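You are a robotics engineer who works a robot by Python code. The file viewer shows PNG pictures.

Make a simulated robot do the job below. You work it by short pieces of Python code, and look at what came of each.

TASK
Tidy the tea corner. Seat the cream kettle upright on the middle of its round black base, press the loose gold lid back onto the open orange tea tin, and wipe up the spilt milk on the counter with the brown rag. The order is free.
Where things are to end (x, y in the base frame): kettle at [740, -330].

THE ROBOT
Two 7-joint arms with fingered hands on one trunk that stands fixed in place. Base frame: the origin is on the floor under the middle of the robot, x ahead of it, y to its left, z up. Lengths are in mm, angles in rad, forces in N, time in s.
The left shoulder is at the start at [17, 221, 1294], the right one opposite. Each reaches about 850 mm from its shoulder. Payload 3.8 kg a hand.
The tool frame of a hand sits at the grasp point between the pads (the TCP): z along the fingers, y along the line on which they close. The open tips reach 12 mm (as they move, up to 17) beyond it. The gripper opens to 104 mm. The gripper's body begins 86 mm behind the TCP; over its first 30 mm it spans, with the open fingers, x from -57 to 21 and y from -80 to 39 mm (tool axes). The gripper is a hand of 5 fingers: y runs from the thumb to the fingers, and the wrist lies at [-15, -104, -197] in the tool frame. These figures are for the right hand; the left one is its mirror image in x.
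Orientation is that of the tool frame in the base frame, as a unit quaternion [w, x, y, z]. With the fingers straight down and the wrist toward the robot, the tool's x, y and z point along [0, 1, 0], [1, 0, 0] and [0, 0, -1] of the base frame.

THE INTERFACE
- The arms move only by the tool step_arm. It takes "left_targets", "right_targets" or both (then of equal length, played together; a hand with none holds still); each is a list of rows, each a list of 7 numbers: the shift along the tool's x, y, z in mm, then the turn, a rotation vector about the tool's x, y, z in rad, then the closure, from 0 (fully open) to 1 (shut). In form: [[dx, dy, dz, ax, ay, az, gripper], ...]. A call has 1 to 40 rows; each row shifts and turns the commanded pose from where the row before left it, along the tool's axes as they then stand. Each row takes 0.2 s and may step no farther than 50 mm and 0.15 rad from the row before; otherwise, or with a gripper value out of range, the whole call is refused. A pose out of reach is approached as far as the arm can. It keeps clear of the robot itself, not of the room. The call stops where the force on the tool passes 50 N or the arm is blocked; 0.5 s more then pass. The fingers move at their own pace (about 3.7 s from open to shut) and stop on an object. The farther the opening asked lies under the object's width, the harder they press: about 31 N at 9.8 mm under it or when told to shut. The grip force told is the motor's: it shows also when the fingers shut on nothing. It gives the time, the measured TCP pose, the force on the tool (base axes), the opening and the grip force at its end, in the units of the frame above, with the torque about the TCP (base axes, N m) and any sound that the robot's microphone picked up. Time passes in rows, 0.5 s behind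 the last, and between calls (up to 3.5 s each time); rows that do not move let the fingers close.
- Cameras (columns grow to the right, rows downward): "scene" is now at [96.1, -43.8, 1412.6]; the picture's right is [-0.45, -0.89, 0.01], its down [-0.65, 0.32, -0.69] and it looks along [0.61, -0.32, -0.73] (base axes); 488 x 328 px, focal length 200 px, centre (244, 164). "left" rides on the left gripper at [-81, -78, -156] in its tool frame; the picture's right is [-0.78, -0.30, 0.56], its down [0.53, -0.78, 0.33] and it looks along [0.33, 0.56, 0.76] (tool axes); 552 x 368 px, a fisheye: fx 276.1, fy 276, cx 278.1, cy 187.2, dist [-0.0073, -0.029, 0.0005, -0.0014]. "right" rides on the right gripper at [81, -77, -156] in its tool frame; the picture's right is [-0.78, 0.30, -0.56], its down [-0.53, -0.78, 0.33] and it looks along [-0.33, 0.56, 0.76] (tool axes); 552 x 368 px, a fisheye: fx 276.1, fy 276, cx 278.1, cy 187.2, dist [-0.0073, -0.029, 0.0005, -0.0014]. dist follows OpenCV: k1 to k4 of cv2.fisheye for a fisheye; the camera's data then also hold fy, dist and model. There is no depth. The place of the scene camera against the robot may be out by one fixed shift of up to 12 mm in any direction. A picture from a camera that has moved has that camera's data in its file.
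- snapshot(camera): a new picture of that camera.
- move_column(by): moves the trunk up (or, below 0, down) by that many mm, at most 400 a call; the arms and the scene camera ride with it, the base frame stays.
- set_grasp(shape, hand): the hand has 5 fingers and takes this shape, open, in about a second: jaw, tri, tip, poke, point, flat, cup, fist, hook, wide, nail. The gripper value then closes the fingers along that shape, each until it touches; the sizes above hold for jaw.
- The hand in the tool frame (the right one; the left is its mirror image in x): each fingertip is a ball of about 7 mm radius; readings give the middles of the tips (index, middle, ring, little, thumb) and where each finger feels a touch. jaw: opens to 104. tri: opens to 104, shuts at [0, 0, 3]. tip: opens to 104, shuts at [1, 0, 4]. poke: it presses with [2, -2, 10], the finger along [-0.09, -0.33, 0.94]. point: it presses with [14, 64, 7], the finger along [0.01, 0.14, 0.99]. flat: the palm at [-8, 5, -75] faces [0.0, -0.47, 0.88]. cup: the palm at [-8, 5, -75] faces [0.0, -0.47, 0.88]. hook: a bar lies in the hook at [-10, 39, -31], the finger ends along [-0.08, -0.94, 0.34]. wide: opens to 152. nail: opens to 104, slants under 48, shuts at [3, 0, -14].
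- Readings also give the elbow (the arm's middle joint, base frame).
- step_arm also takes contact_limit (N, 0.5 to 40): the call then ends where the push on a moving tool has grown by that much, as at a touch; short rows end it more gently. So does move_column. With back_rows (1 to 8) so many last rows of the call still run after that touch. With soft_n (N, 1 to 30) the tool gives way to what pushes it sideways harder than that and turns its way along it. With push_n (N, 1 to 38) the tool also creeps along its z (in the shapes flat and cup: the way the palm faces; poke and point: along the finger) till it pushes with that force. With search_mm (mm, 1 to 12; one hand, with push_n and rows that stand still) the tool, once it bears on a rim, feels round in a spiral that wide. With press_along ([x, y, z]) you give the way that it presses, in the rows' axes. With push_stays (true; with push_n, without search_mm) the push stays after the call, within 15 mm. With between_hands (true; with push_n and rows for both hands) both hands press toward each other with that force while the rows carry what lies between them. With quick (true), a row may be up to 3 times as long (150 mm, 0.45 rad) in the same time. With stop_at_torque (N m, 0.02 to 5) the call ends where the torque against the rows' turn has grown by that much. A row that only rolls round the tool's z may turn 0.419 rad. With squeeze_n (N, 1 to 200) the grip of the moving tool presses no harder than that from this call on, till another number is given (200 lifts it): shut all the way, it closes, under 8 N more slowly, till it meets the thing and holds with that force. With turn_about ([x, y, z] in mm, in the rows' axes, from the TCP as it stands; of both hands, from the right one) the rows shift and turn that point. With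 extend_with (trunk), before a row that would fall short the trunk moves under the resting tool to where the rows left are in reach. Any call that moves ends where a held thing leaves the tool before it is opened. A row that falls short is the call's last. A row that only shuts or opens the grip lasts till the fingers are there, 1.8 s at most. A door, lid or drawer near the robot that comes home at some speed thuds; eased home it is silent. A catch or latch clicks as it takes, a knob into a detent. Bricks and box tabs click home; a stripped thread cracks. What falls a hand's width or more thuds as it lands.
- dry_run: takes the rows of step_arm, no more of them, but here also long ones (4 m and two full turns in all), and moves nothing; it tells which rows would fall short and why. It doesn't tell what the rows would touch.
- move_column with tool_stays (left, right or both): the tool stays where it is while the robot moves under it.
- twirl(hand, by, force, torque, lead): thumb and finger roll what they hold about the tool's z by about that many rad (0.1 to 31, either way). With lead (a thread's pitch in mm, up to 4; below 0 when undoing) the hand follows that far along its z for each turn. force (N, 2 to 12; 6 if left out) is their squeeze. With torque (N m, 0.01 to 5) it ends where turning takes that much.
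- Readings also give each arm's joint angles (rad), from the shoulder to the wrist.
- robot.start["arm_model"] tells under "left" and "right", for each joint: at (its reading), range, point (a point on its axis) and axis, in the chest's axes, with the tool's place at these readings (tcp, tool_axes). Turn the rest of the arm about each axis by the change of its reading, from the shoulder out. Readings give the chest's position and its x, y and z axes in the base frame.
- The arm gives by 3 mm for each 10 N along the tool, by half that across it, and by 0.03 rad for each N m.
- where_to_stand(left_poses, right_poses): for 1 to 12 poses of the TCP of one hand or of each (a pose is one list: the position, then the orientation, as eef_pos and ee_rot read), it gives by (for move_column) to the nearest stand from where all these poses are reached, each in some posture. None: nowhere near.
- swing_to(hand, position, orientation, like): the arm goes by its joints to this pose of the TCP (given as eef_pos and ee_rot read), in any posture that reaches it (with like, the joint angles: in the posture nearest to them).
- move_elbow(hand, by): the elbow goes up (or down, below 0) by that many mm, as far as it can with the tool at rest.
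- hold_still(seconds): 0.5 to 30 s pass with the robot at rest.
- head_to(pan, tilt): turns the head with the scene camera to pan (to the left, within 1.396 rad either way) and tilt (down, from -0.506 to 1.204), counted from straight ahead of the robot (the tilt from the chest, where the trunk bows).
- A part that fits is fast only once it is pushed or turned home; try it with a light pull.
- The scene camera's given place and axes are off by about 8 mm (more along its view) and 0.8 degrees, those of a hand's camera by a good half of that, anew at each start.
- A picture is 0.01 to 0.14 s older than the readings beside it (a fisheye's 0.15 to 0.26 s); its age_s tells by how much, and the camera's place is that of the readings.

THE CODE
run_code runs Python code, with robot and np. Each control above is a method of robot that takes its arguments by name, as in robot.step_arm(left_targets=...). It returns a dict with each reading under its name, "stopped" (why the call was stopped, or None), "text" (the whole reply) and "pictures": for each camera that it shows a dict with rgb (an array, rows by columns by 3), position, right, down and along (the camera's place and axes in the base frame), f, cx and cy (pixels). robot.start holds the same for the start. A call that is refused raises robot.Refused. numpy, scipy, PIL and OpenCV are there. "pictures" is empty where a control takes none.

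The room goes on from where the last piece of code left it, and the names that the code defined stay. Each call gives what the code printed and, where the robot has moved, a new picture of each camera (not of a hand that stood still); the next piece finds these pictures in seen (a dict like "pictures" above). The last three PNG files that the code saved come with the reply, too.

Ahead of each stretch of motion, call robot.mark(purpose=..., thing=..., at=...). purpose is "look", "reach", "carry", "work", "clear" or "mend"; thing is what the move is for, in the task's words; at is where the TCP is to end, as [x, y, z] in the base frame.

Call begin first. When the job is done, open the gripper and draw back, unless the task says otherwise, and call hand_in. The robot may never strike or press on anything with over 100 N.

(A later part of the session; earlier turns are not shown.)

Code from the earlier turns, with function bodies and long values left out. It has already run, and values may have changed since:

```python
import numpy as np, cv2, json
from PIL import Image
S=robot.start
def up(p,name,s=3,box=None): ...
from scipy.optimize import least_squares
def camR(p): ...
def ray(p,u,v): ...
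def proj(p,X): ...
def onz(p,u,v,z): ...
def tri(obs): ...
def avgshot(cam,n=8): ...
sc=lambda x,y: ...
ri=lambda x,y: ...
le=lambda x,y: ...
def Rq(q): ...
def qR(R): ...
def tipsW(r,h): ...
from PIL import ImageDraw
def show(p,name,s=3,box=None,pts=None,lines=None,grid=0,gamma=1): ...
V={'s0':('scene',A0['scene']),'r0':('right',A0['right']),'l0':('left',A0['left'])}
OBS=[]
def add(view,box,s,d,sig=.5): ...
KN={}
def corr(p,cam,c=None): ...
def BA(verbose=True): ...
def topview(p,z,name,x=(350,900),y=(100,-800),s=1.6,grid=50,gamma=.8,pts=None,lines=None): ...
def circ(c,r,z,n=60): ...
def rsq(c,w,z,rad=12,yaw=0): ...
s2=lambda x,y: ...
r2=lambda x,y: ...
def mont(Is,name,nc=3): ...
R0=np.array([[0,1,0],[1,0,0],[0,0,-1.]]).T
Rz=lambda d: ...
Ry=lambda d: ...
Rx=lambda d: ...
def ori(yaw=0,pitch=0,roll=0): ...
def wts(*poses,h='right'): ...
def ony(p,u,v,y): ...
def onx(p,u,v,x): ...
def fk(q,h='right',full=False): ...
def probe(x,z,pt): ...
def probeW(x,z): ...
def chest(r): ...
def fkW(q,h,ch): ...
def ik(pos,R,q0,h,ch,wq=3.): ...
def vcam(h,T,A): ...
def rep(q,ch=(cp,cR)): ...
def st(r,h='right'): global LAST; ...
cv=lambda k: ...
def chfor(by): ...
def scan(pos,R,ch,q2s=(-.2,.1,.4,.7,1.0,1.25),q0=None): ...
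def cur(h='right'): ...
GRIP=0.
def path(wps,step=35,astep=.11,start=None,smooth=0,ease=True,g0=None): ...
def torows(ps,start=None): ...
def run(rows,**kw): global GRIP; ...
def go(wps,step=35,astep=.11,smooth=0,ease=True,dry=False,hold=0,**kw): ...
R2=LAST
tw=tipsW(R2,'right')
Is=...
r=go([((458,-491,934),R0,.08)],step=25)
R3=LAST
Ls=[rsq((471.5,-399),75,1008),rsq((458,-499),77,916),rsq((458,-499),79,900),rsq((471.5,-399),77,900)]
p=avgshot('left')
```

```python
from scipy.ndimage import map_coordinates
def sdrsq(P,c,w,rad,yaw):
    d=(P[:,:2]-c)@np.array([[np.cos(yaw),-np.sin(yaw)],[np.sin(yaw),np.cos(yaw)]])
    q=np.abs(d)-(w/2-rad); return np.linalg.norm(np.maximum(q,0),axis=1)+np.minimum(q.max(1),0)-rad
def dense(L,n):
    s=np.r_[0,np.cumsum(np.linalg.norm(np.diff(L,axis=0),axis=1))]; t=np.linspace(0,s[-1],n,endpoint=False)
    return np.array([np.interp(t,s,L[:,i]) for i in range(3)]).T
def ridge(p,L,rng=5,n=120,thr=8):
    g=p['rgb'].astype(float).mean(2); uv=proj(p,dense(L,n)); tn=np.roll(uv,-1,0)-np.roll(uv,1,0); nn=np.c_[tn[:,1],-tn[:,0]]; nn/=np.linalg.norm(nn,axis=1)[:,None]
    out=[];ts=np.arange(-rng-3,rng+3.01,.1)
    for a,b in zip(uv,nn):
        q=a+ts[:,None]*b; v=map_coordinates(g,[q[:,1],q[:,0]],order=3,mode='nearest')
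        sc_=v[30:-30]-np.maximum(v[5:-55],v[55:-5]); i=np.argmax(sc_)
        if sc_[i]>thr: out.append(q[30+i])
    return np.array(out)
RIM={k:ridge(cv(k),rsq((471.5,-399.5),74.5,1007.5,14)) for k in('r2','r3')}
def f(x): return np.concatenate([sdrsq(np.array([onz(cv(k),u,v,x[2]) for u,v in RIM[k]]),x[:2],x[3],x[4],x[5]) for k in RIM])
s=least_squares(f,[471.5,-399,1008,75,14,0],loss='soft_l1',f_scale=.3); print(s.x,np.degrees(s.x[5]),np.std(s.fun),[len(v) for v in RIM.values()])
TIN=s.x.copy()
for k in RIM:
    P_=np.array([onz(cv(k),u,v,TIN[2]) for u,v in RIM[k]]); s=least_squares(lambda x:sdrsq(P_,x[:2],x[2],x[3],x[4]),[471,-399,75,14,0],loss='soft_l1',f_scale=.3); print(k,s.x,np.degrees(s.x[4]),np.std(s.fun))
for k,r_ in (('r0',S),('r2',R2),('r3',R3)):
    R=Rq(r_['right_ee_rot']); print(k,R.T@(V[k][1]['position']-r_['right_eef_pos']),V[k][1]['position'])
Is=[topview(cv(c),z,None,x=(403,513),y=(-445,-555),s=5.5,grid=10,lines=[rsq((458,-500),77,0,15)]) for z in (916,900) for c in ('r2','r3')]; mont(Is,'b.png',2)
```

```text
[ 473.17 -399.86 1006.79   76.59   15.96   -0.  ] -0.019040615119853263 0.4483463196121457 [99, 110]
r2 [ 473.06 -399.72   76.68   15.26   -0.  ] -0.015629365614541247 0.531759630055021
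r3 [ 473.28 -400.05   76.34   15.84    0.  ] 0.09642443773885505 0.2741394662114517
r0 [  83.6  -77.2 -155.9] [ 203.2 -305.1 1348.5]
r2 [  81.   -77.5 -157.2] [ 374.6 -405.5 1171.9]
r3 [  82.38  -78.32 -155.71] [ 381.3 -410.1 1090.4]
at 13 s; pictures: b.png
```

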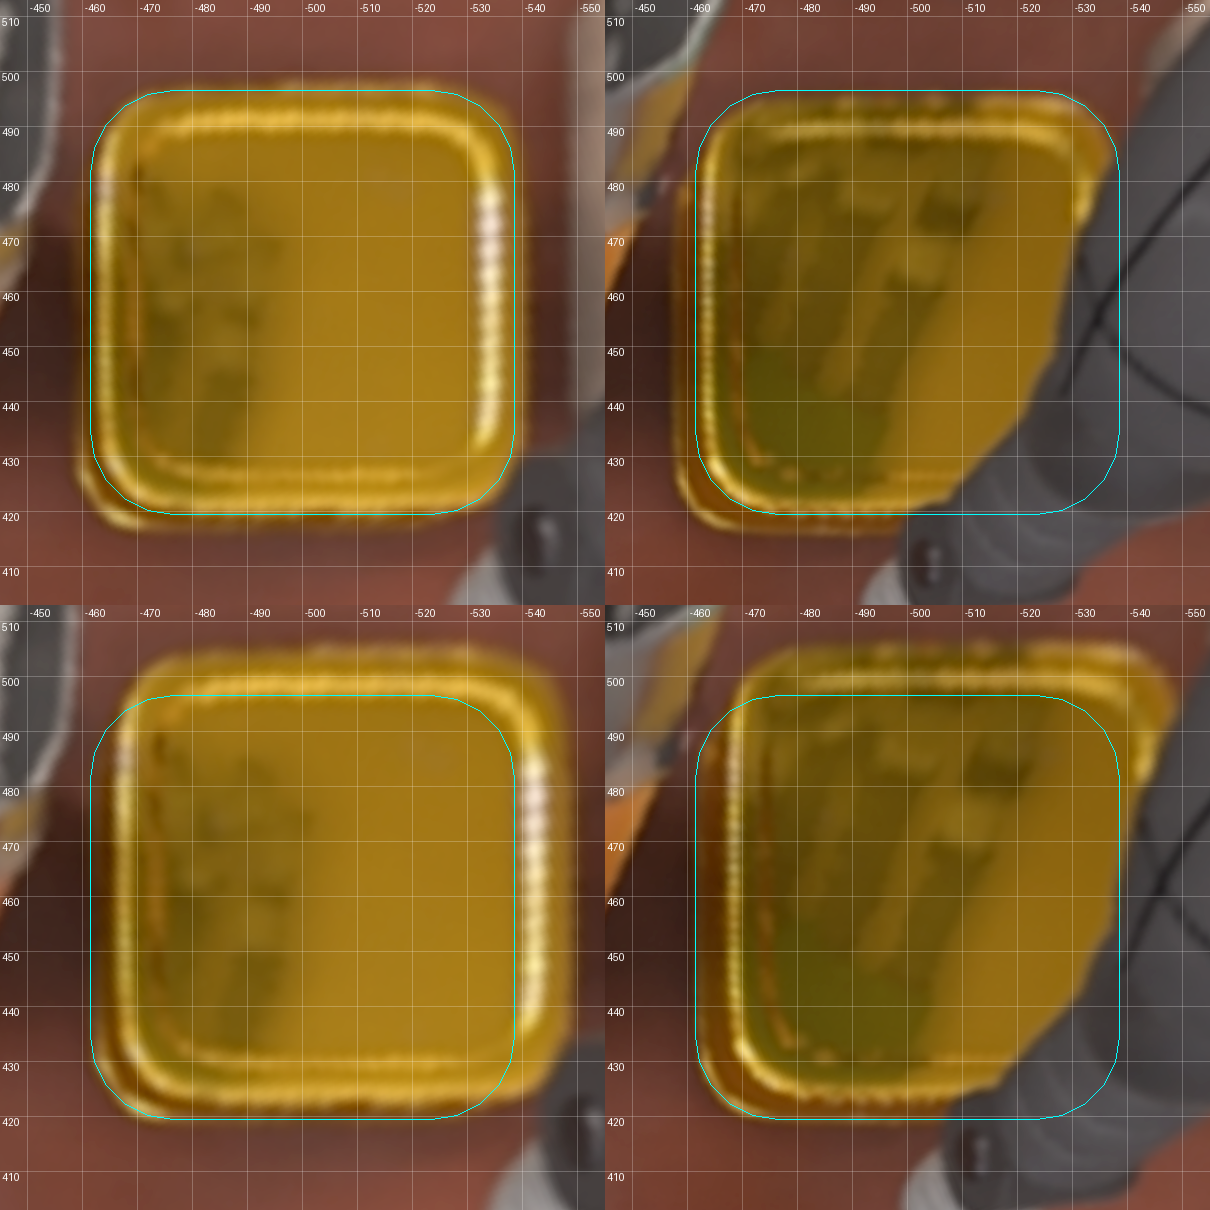

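```python
def rel(d,n=1,g=None,rot=(0,0,0)):
    R=cur()[1]; v=R.T@np.array(d,float)/n; w=R.T@np.array(rot,float)/n
    return [[float(x) for x in np.r_[v,w,GRIP if g is None else g]] for _ in range(n)]
r=run(rel((0,-.5,-19.5),5),contact_limit=3)
if not r['stopped']:
    r=run(rel((0,0,0),3,g=.45),squeeze_n=20); print(r['right_fingertips'])
V['r4']=('right',avgshot('right')); R4=LAST
Ls=[rsq(TIN[:2],TIN[3],TIN[2],16),rsq((458.5,-501),79,915,16),rsq((458.5,-501),80,900,16)]
show(cv('r4'),'a.png',3.5,(0,0,400,368),gamma=.7,lines=Ls,pts=tipsW(r,'right'))
p=avgshot('scene'); show(corr(p,'scene'),'b.png',12,(270,100,350,180),gamma=.7,pts=tipsW(r,'right'))
```

```text
t 14.8 stop None pos [457.4, -492.8, 915.5] q [0.0, 0.707, 0.707, -0.001] F [-0.5, -0.1, 0.4] T [0.0, -0.05, 0.0] open 93.6 grip 0.1
   j [-0.079, 1.002, 0.501, 1.845, 1.086, -1.285, -0.021] elb [45.7, -477.9, 1012.5] chest [8.1, 0.1, 1163.9] Lelb [183.2, 296.2, 1404.6]
    {"right joints allow a turn about the tool's z of": [1.571, -2.793]}
t 16.2 stop None pos [457.6, -492.9, 915.2] q [0.0, 0.707, 0.707, -0.001] F [-0.1, -0.7, 1.0] T [0.02, -0.01, 0.01] open 75.8 grip 20.1
   j [-0.077, 1.004, 0.499, 1.845, 1.086, -1.283, -0.021] elb [42.8, -475.2, 1009.1] chest [8.1, 0.1, 1163.9] Lelb [183.2, 296.2, 1404.6]
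    {'left_mean force': [0.07, 0.13, -0.08], 'right_mean force': [-0.06, -0.08, -0.15], 'right_touch': [[6.3, 42.2, 3.9], [-10.8, 42.9, 3.9], [-26.3, 40.5, 0.2], None, [0.5, -39.5, 2.5]], "right joints allow a turn about the tool's z of": [1.571, -2.793]}
[[5.5, 46.3, 4.6], [-11.0, 47.0, 4.1], [-28.1, 46.4, -0.1], [-41.7, 41.9, -11.8], [0.6, -44.8, 3.1]]
at 16 s; pictures: scene, right, a.png, b.png
```

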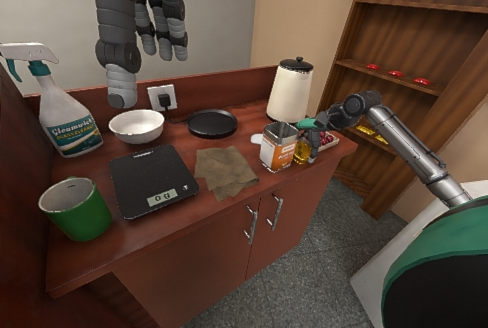

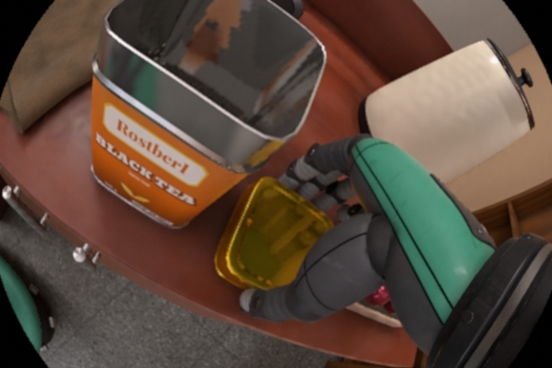

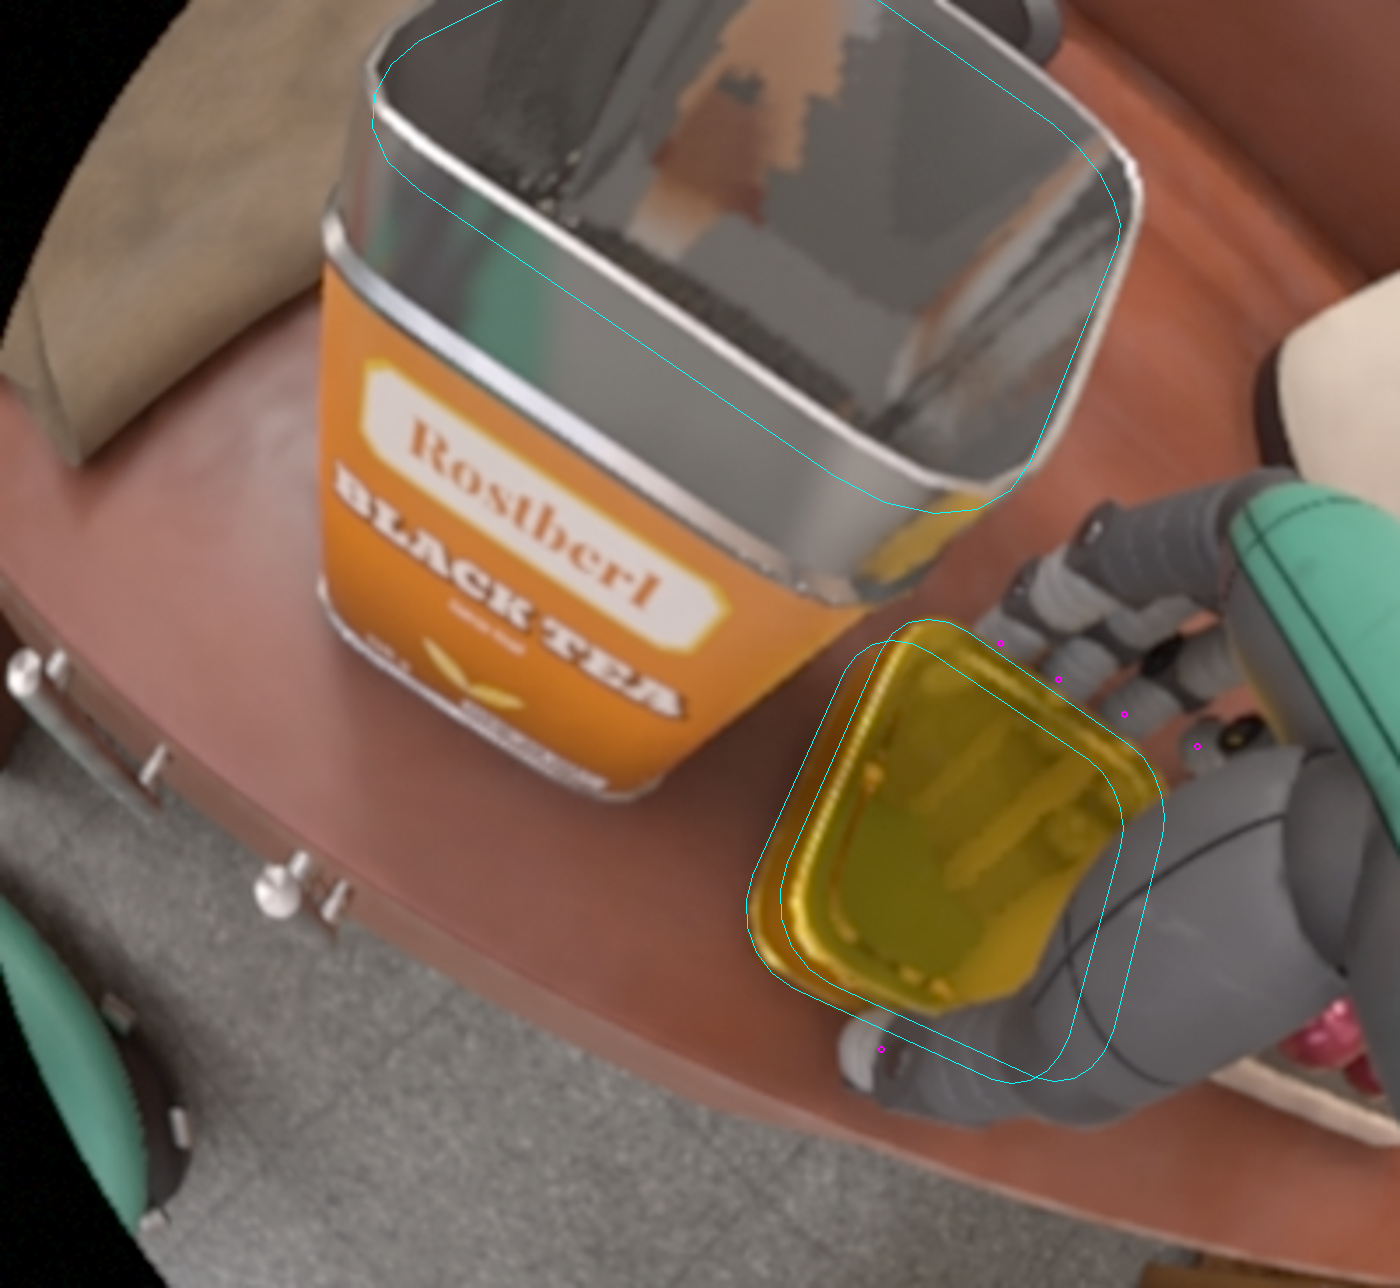

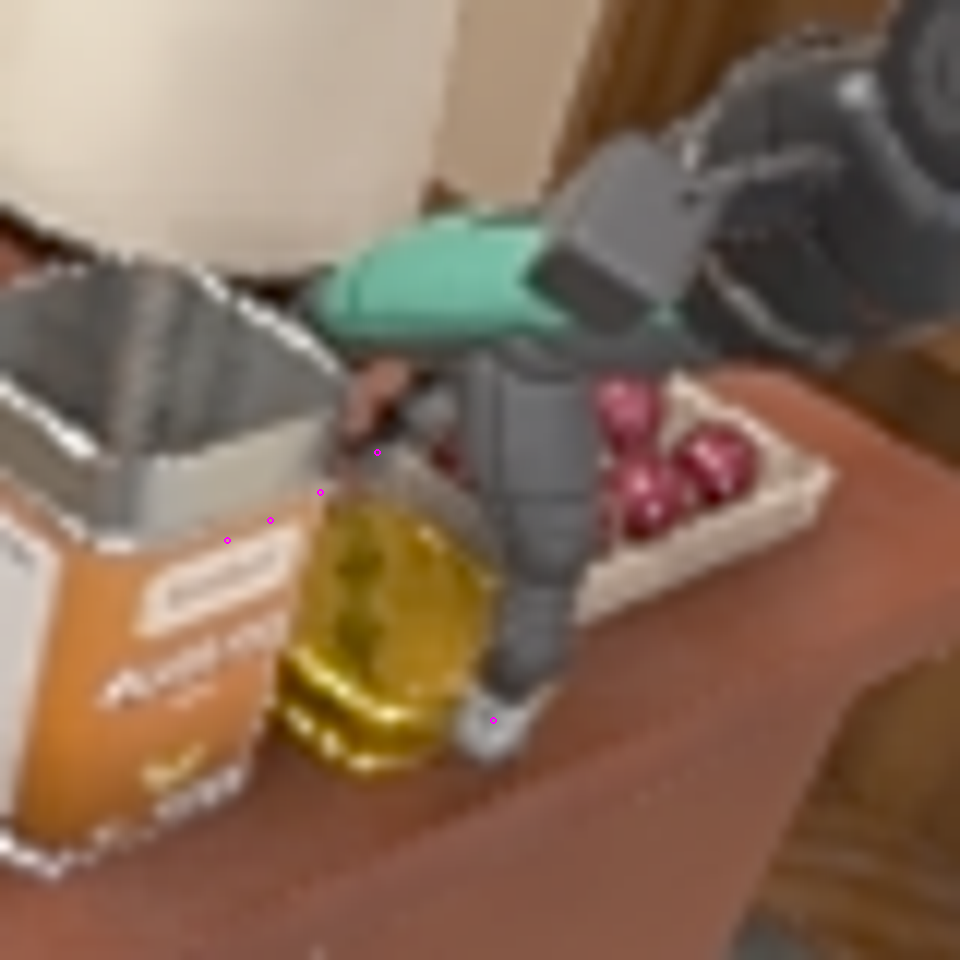

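```python
print(V['r4'][1]['position'])
robot.mark(purpose='carry',thing='gold lid',at=[472,-391,1010])
r=go([((458,-493,1040),R0),((471.5,-400,1040),R0),((471.5,-391,1032),R0)],step=28,smooth=12); print(r['right_fingertips'])
V['r5']=('right',avgshot('right')); V['l5']=('left',avgshot('left')); V['s5']=('scene',avgshot('scene')); R5=LAST
print(V['r5'][1]['position'])
d=np.array(R5['right_eef_pos'])-R4['right_eef_pos']
Ls=[rsq(TIN[:2],TIN[3],TIN[2],16),rsq((458.5,-501),80,900,16)+d]
show(cv('r5'),'a.png',6,(170,140,360,330),gamma=.7)
show(cv('l5'),'b.png',12,(340,20,430,130),gamma=.7)
show(cv('s5'),'c.png',14,(250,95,320,175),gamma=.7)
```

```text
[ 380.7 -410.8 1071.2]
t 18.8 stop None pos [472.5, -388.9, 1031.2] q [0.0, 0.707, 0.707, -0.002] F [0.6, -0.6, -0.5] T [-0.01, 0.02, 0.0] open 77.8 grip 19.8
   j [0.18, 1.384, 0.269, 2.042, 1.274, -1.349, 0.424] elb [77.4, -507.2, 1111.7] chest [7.2, 0.7, 1161.6] Lelb [183.5, 294.4, 1405.3]
    {'right_touch': [[5.2, 42.4, 3.4], [-10.8, 42.4, 3.6], [-26.1, 40.6, 0.1], None, [-0.2, -40.4, 2.5]], "right joints allow a turn about the tool's z of": [2.793, -1.92]}
[[5.5, 46.3, 4.6], [-10.8, 46.1, 4.7], [-26.7, 46.1, -0.1], [-42.5, 42.9, -12.1], [-0.5, -44.9, 2.3]]
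[ 393.7 -309.3 1188.4]
at 19 s; pictures: scene, right, a.png, b.png, c.png
```

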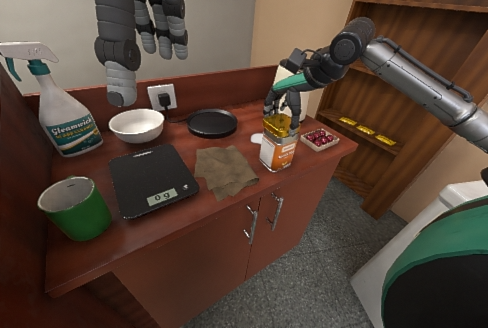

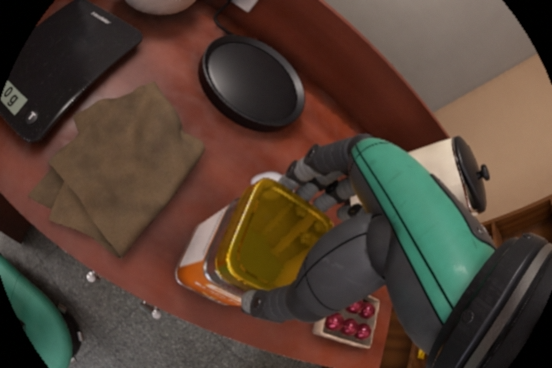

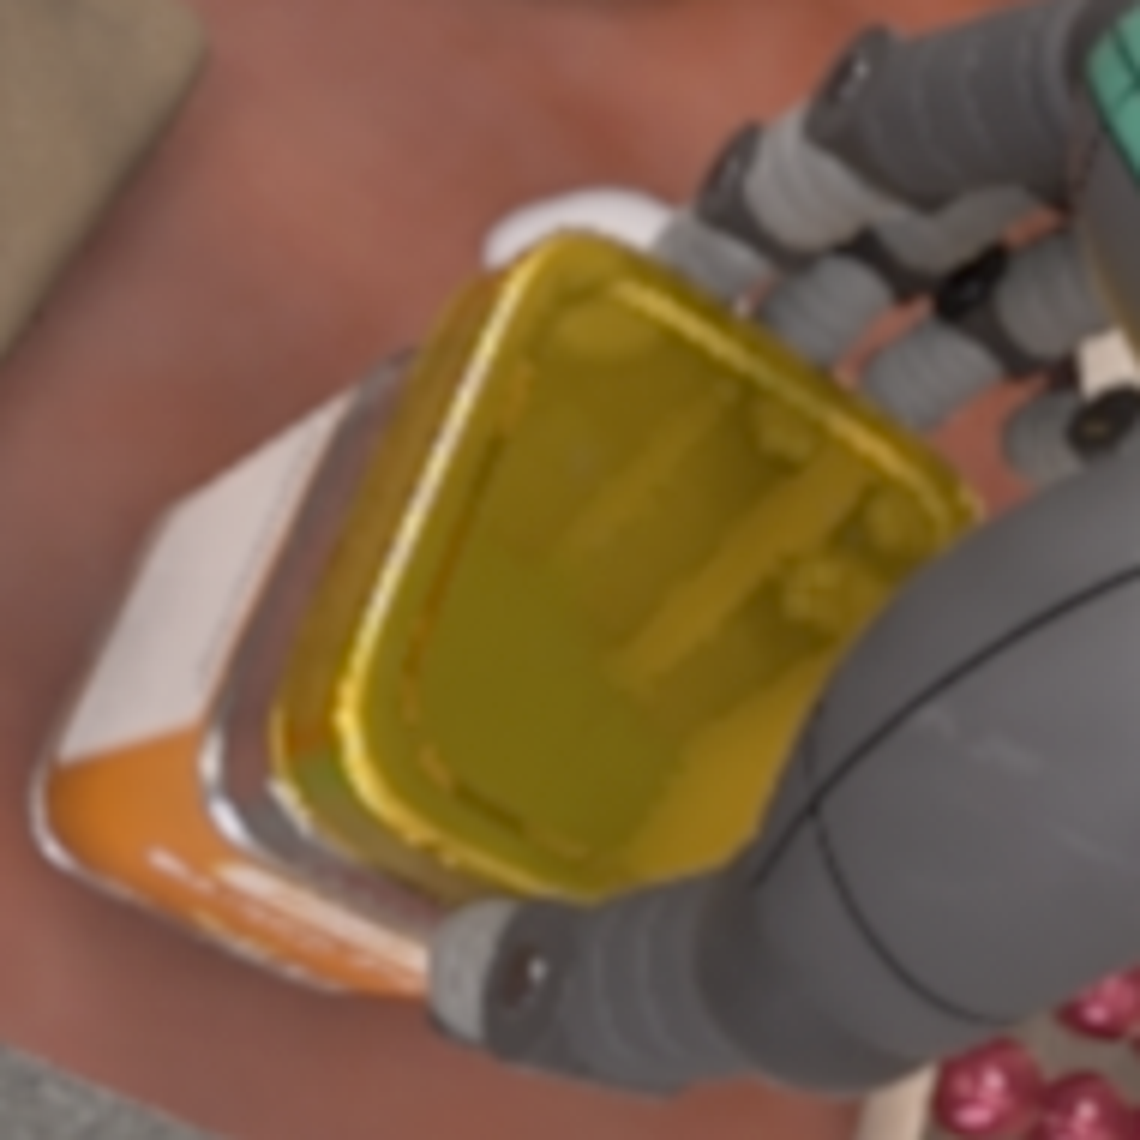

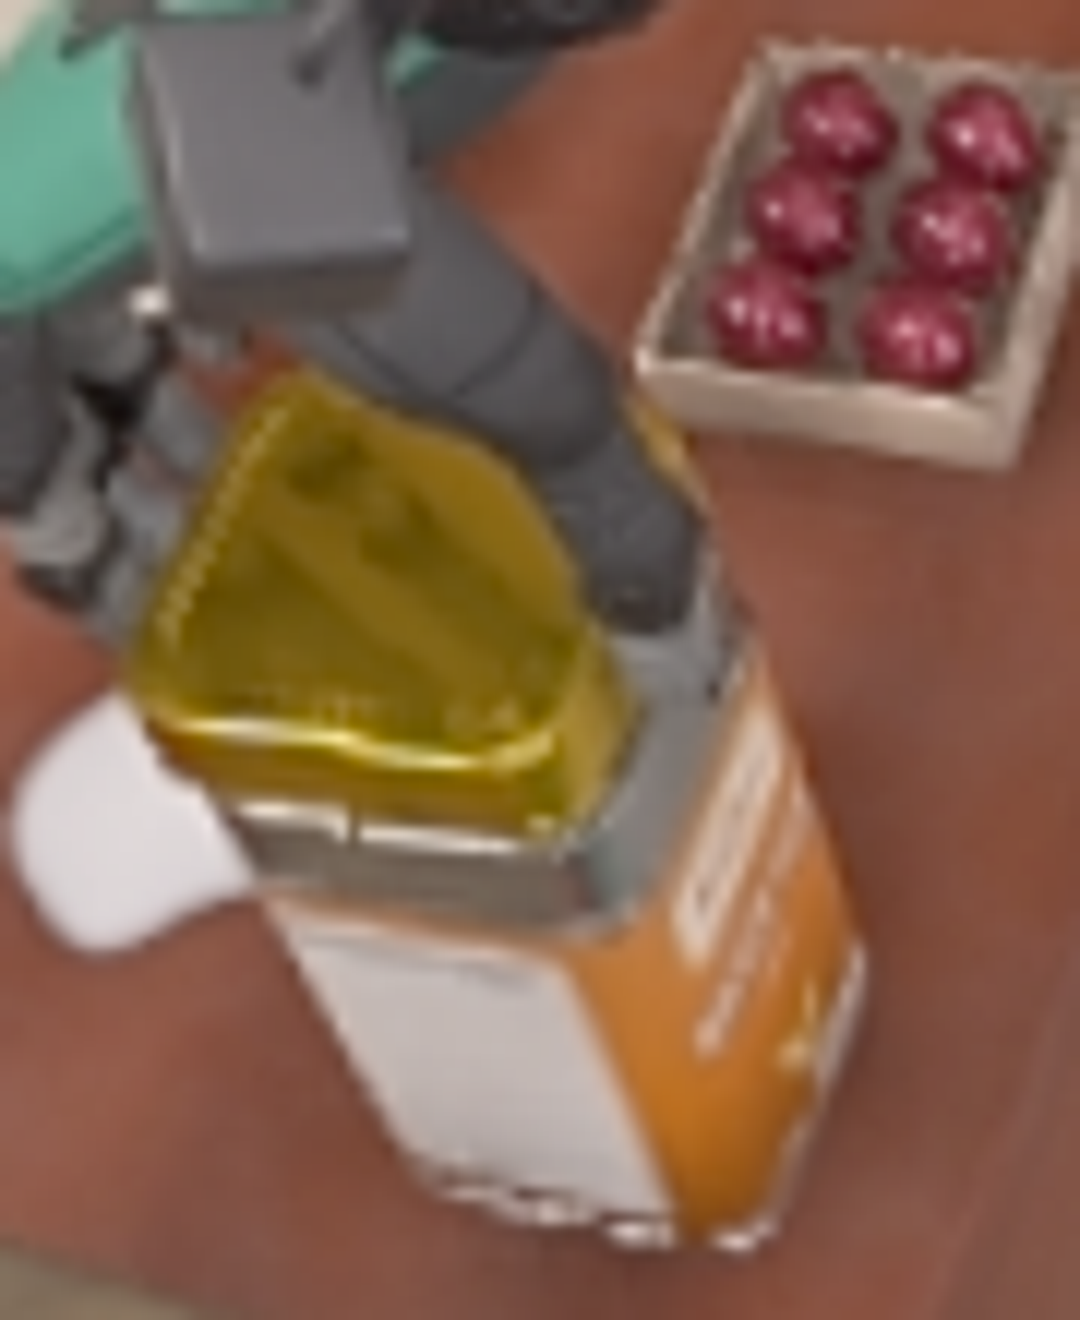

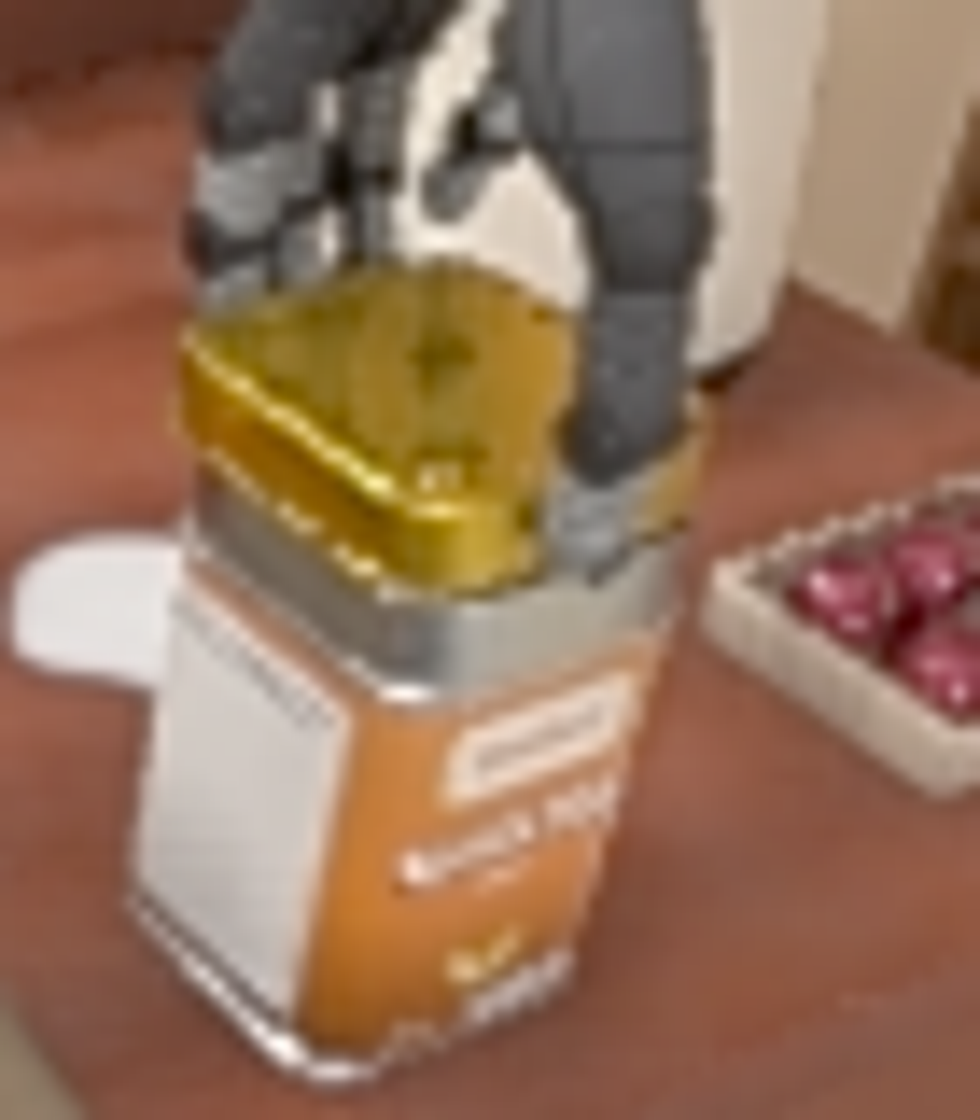

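```python
def sideview(p,c,name=None,w=70,z=(890,1050),s=6,gamma=.7,grid=10,az=None,lines=None):
    d=np.array(c[:2])-p['position'][:2]; d/=np.linalg.norm(d)
    if az is not None: d=np.array([np.cos(np.radians(az)),np.sin(np.radians(az))])
    rt=np.array([d[1],-d[0]])
    us=np.arange(-w,w,1/s); zs=np.arange(z[1],z[0],-1/s); U,Z=np.meshgrid(us,zs)
    uv=proj(p,np.c_[c[0]+U.ravel()*rt[0],c[1]+U.ravel()*rt[1],Z.ravel()]).astype(np.float32)
    im=cv2.remap(p['rgb'],uv[:,0].reshape(U.shape),uv[:,1].reshape(U.shape),cv2.INTER_CUBIC); im=(255*(im/255.)**gamma).astype(np.uint8)
    I=Image.fromarray(im);D=ImageDraw.Draw(I,'RGBA')
    for g in range(-(w//grid)*grid,w+1,grid): D.line([((g+w)*s,0),((g+w)*s,I.height)],fill=(0,255,255,70)); D.text(((g+w)*s+2,2),str(g))
    for g in range(int(np.ceil(z[0]/grid))*grid,z[1],grid): D.line([(0,(z[1]-g)*s),(I.width,(z[1]-g)*s)],fill=(255,255,255,40)); D.text((2,(z[1]-g)*s),str(g))
    D.text((40,20),'right=%s'%rt.round(2))
    if name: I.save(name)
    return I
mont([sideview(cv(k),(472,-400),s=5.2,z=(880,1080)) for k in('s5','l5')],'a.png',2)
mont([topview(cv('r5'),z,None,x=(415,525),y=(-340,-450),s=6,grid=10,lines=[rsq((472,-400),80,0,17)]) for z in (1031,1016,992,901)],'b.png',2)
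# rim and bead heights from r3,r4 given the rim's width
for k in ('r2','r3','r4'):
    L=rsq((473,-400),75.5,1008 if k!='r4' else 1011,15); RIM[k]=ridge(cv(k),L,rng=7)
    for z in (1007,1009,1011):
        P_=np.array([onz(cv(k),u,v,z) for u,v in RIM[k] if v>2]); s=least_squares(lambda x:sdrsq(P_,x[:2],x[2],x[3],x[4]),[471,-399,75,14,0],loss='cauchy',f_scale=.3); print(k,z,s.x,np.median(np.abs(s.fun)))
```

```text
r2 1007 [ 472.91 -399.75   76.56   15.2    -0.  ] 0.1246264104128798
r2 1009 [ 471.73 -399.85   75.62   15.01   -0.  ] 0.12365173238849358
r2 1011 [ 470.55 -399.94   74.67   14.82   -0.  ] 0.12266863884165247
r3 1007 [ 473.04 -400.12   76.07   15.69    0.  ] 0.15065183729323905
r3 1009 [ 470.84 -400.41   74.19   15.31    0.  ] 0.14886058183177653
r3 1011 [ 468.63 -400.7    72.31   14.93    0.  ] 0.14530918503568202
r4 1007 [ 480.41 -398.27   82.69   16.71    0.  ] 0.09388131353595952
r4 1009 [ 477.26 -398.73   80.     16.16    0.  ] 0.09205948807800013
r4 1011 [ 474.1  -399.2    77.31   15.61    0.  ] 0.09019891221157827
at 19 s; pictures: a.png, b.png
```

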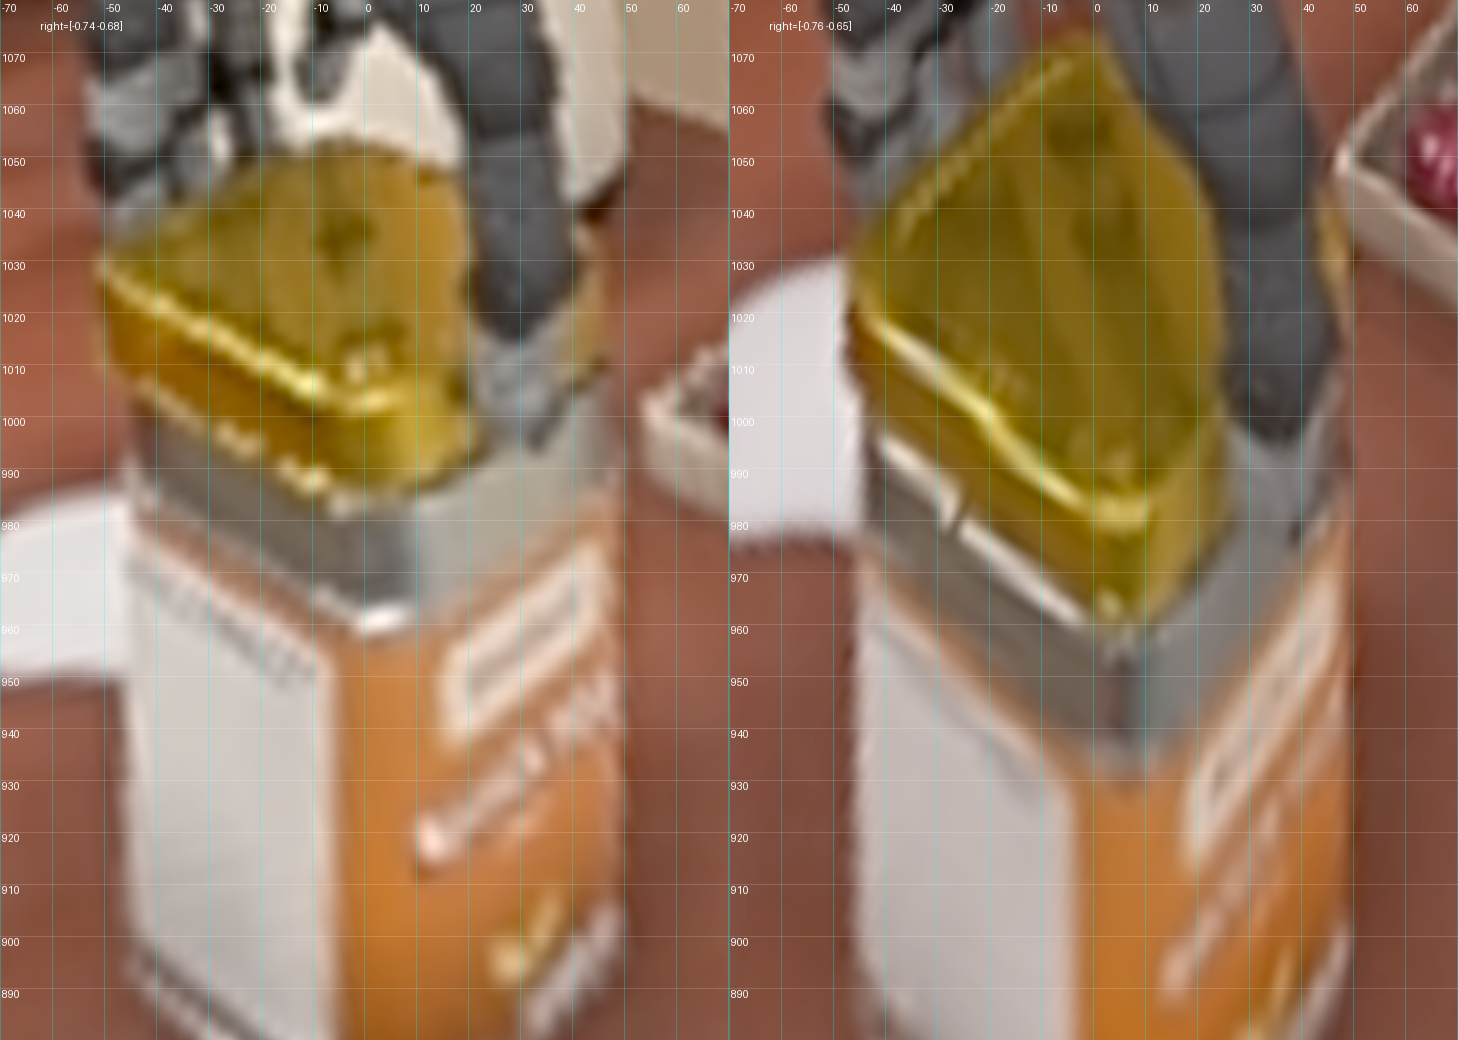

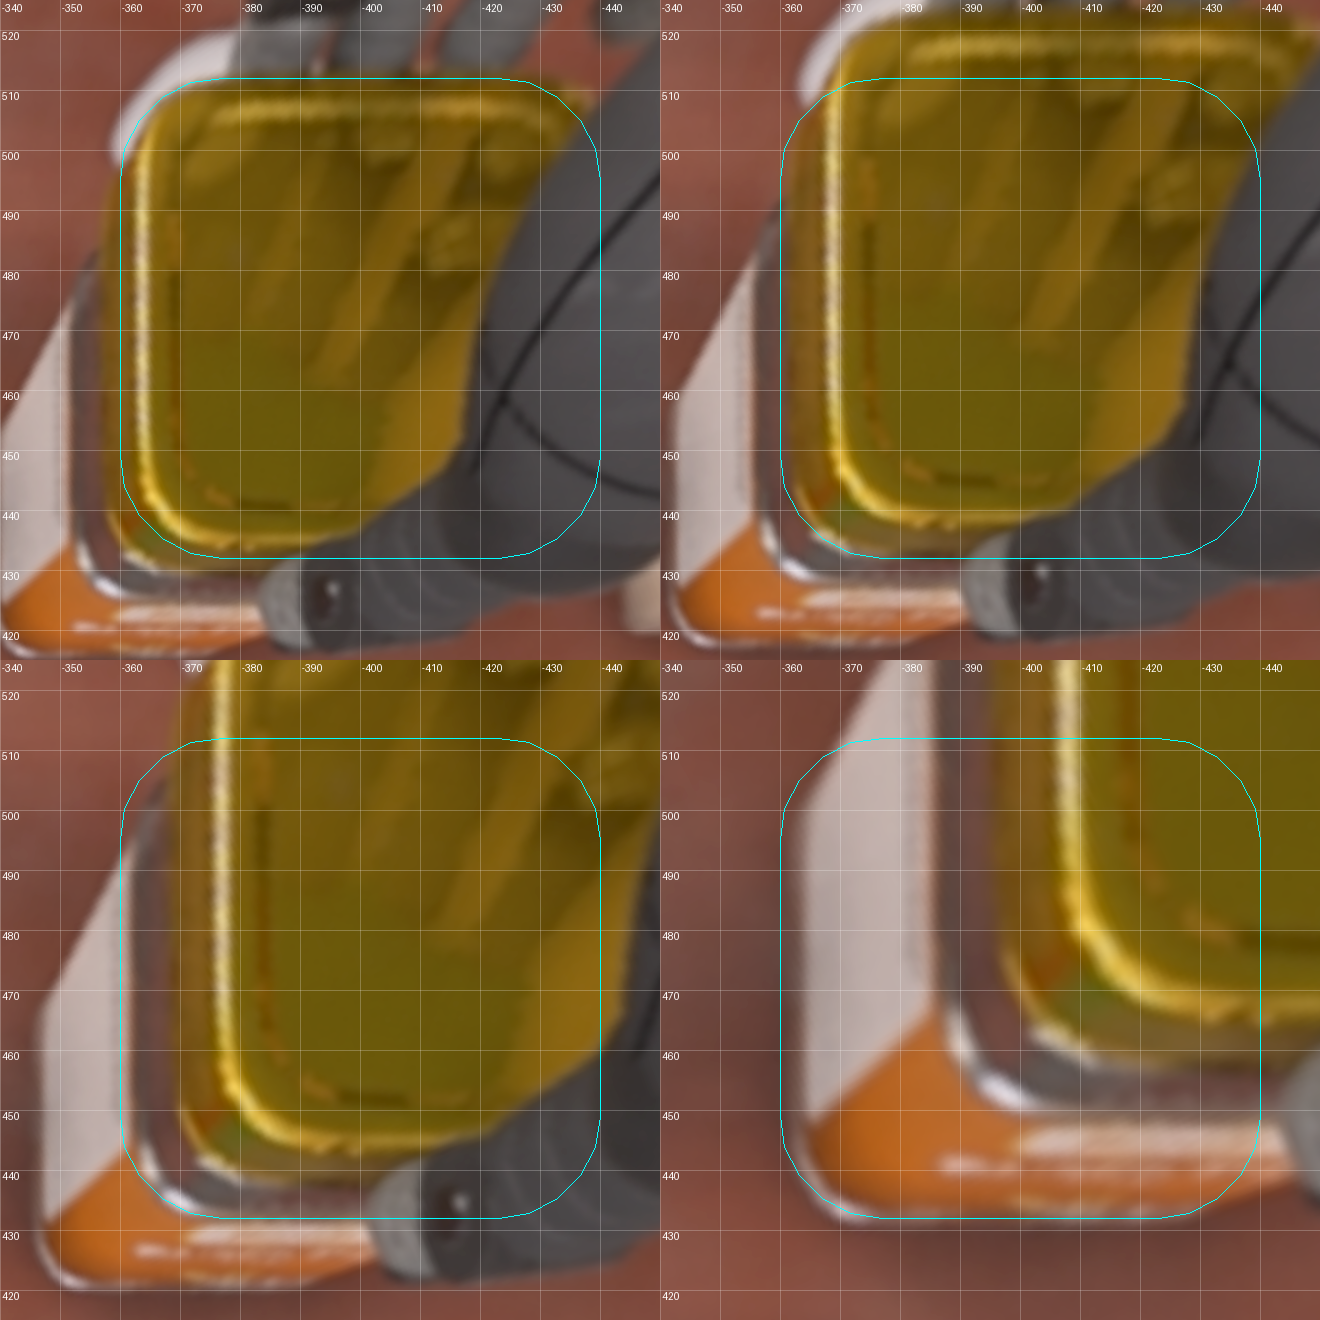

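```python
r=run(rel((-1,-1.3,-3),1)+rel((0,0,-18),9),contact_limit=4); print(r['right_fingertips'])
def look3(tag,rb=(170,140,360,330)):
    for c in('right','left','scene'): V[c[0]+tag]=(c,avgshot(c,6))
look3('6'); R6=LAST
show(cv('r6'),'b.png',6,(170,140,360,330),gamma=.7)
mont([sideview(cv(k),(472,-400),s=5.2,z=(880,1080)) for k in('s6','l6')],'a.png',2)
```

```text
t 20.2 stop stopped in row 4 (right hand): the force on the tool changed by as much as was asked; the commanded pose now lies on the row's line, as far along as the tool got pos [469.1, -390.5, 1028.3] q [0.0, 0.707, 0.707, -0.001] F [-0.3, 1.1, 0.1] T [-0.04, 0.02, -0.02] open 77.7 grip 19.9
   j [0.159, 1.356, 0.291, 2.047, 1.255, -1.363, 0.415] elb [78.4, -508.2, 1104.3] chest [7.1, 0.9, 1161.6] Lelb [183.8, 297.8, 1406.7]
    {'right_touch': [[5.9, 41.0, 4.6], [-11.2, 41.8, 4.4], [-26.5, 40.7, -0.5], None, [0.7, -39.6, 2.4]], "right joints allow a turn about the tool's z of": [2.793, -1.92], 'stopped in row 4 (right hand)': "the force on the tool changed by as much as was asked; the commanded pose now lies on the row's line, as far along as the tool got"}
[[5.5, 46.3, 4.6], [-10.8, 46.1, 4.7], [-26.7, 46.1, -0.1], [-42.5, 42.9, -12.1], [-0.5, -44.9, 2.3]]
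at 20 s; pictures: scene, right, b.png, a.png
```

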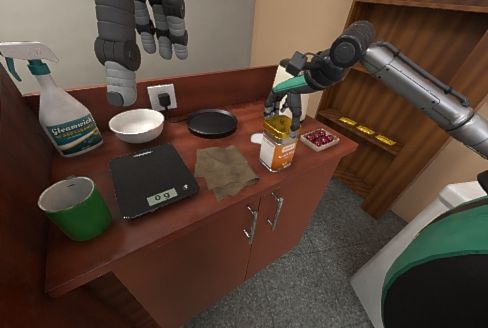

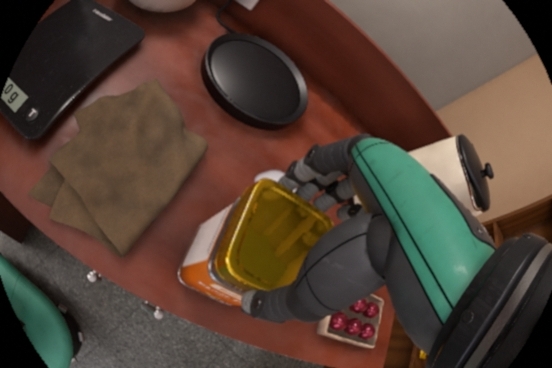

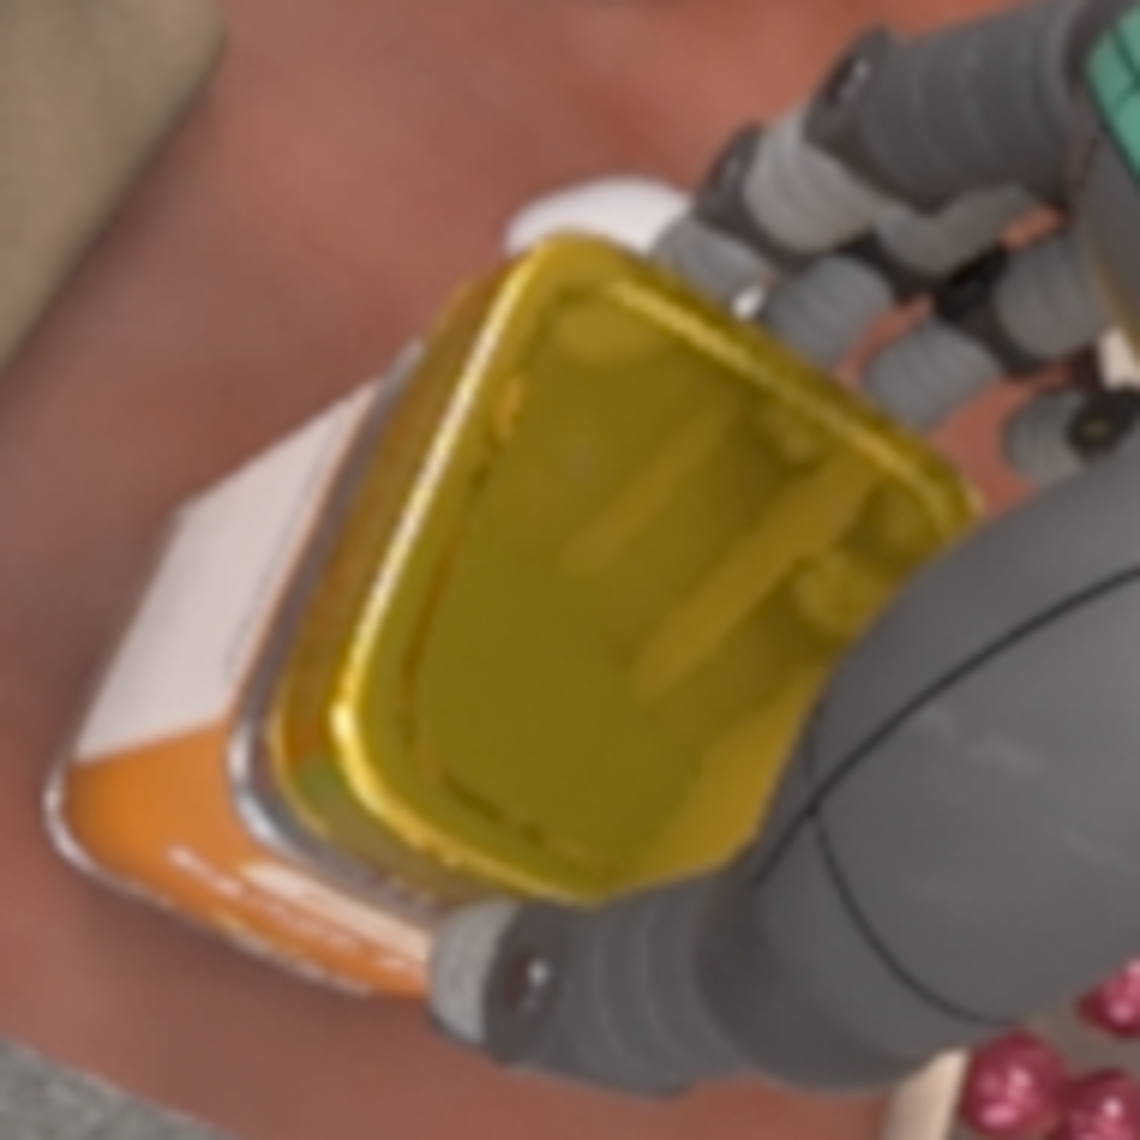

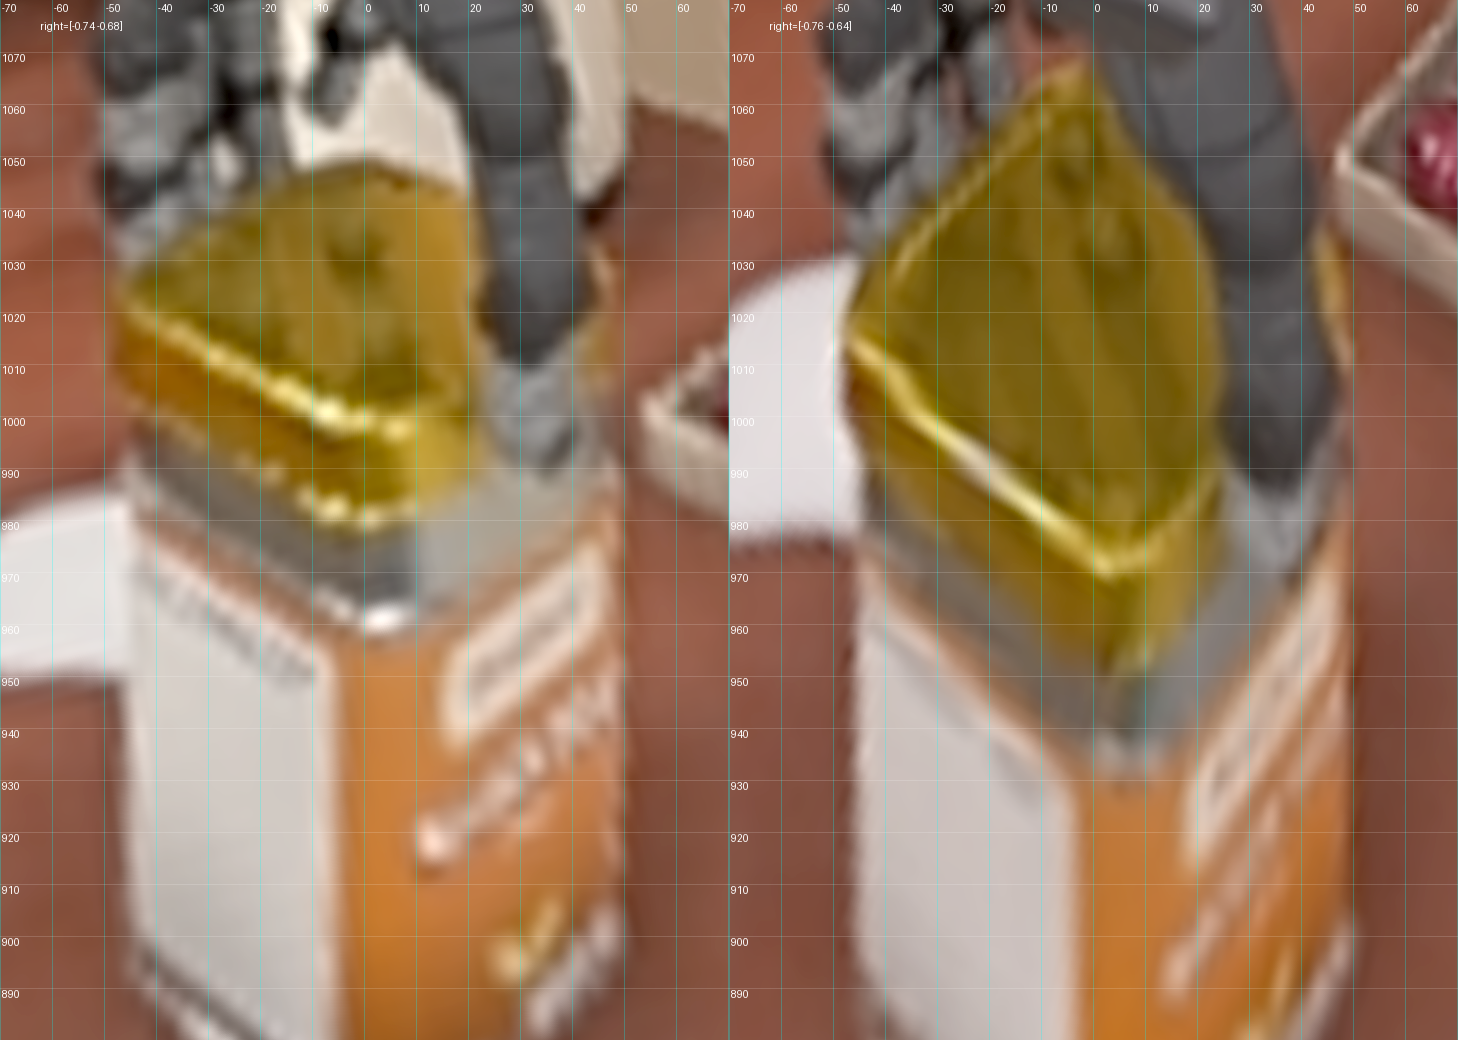

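```python
for k in('l2','l5','l6','s2','s5','s6','r5','r6'): print(k,V[k][1]['position'],V[k][1]['along']*100)
def same(k,ref): 
    q=dict(cv(ref)); q['rgb']=V[k][1]['rgb']; return q
Is=[topview(q,1010,None,x=(370,525),y=(-300,-455),s=3.2,grid=10,lines=[rsq((470,-398),80,0,17)]) for q in (cv('l2'),same('l5','l2'),same('l6','l2'),cv('s2'),same('s5','s2'),same('s6','s2'))]; mont(Is,'a.png')
# bead height from r4: front face rectified
def face(p,x,y=(-350,-450),z=(890,1030),s=6):
    Y,Z=np.meshgrid(np.arange(y[0],y[1],-1/s),np.arange(z[1],z[0],-1/s)); uv=proj(p,np.c_[np.full(Y.size,x),Y.ravel(),Z.ravel()]).astype(np.float32)
    return uv
mont([sideview(cv('r4'),(434.5,-400),az=0,w=50,z=(890,1030),s=5),topview(cv('r6'),1012,None,x=(415,525),y=(-340,-450),s=6,grid=10,lines=[rsq((472,-400),80,0,17)]),topview(cv('r6'),995,None,x=(415,525),y=(-340,-450),s=6,grid=10,lines=[rsq((472,-400),80,0,17)]),topview(cv('r6'),1027,None,x=(415,525),y=(-340,-450),s=6,grid=10,lines=[rsq((472,-400),80,0,17)])],'b.png',2)
```

```text
l2 [ 234.8 -113.6 1381.8] [ 64.86  -4.37 -75.98]
l5 [ 234.8 -113.7 1381.6] [ 64.85  -4.38 -75.99]
l6 [ 234.8 -113.4 1381.6] [ 64.84  -4.41 -76.  ]
s2 [ 142.9  -60.5 1286.9] [ 60.41 -46.55 -64.68]
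s5 [ 143.4  -60.5 1285.7] [ 60.33 -46.55 -64.76]
s6 [ 143.3  -60.3 1285.7] [ 60.33 -46.56 -64.75]
r5 [ 393.7 -309.3 1188.4] [ 55.67 -33.38 -76.07]
r6 [ 393.4 -309.1 1182.2] [ 55.44 -33.4  -76.23]
at 20 s; pictures: a.png, b.png
```

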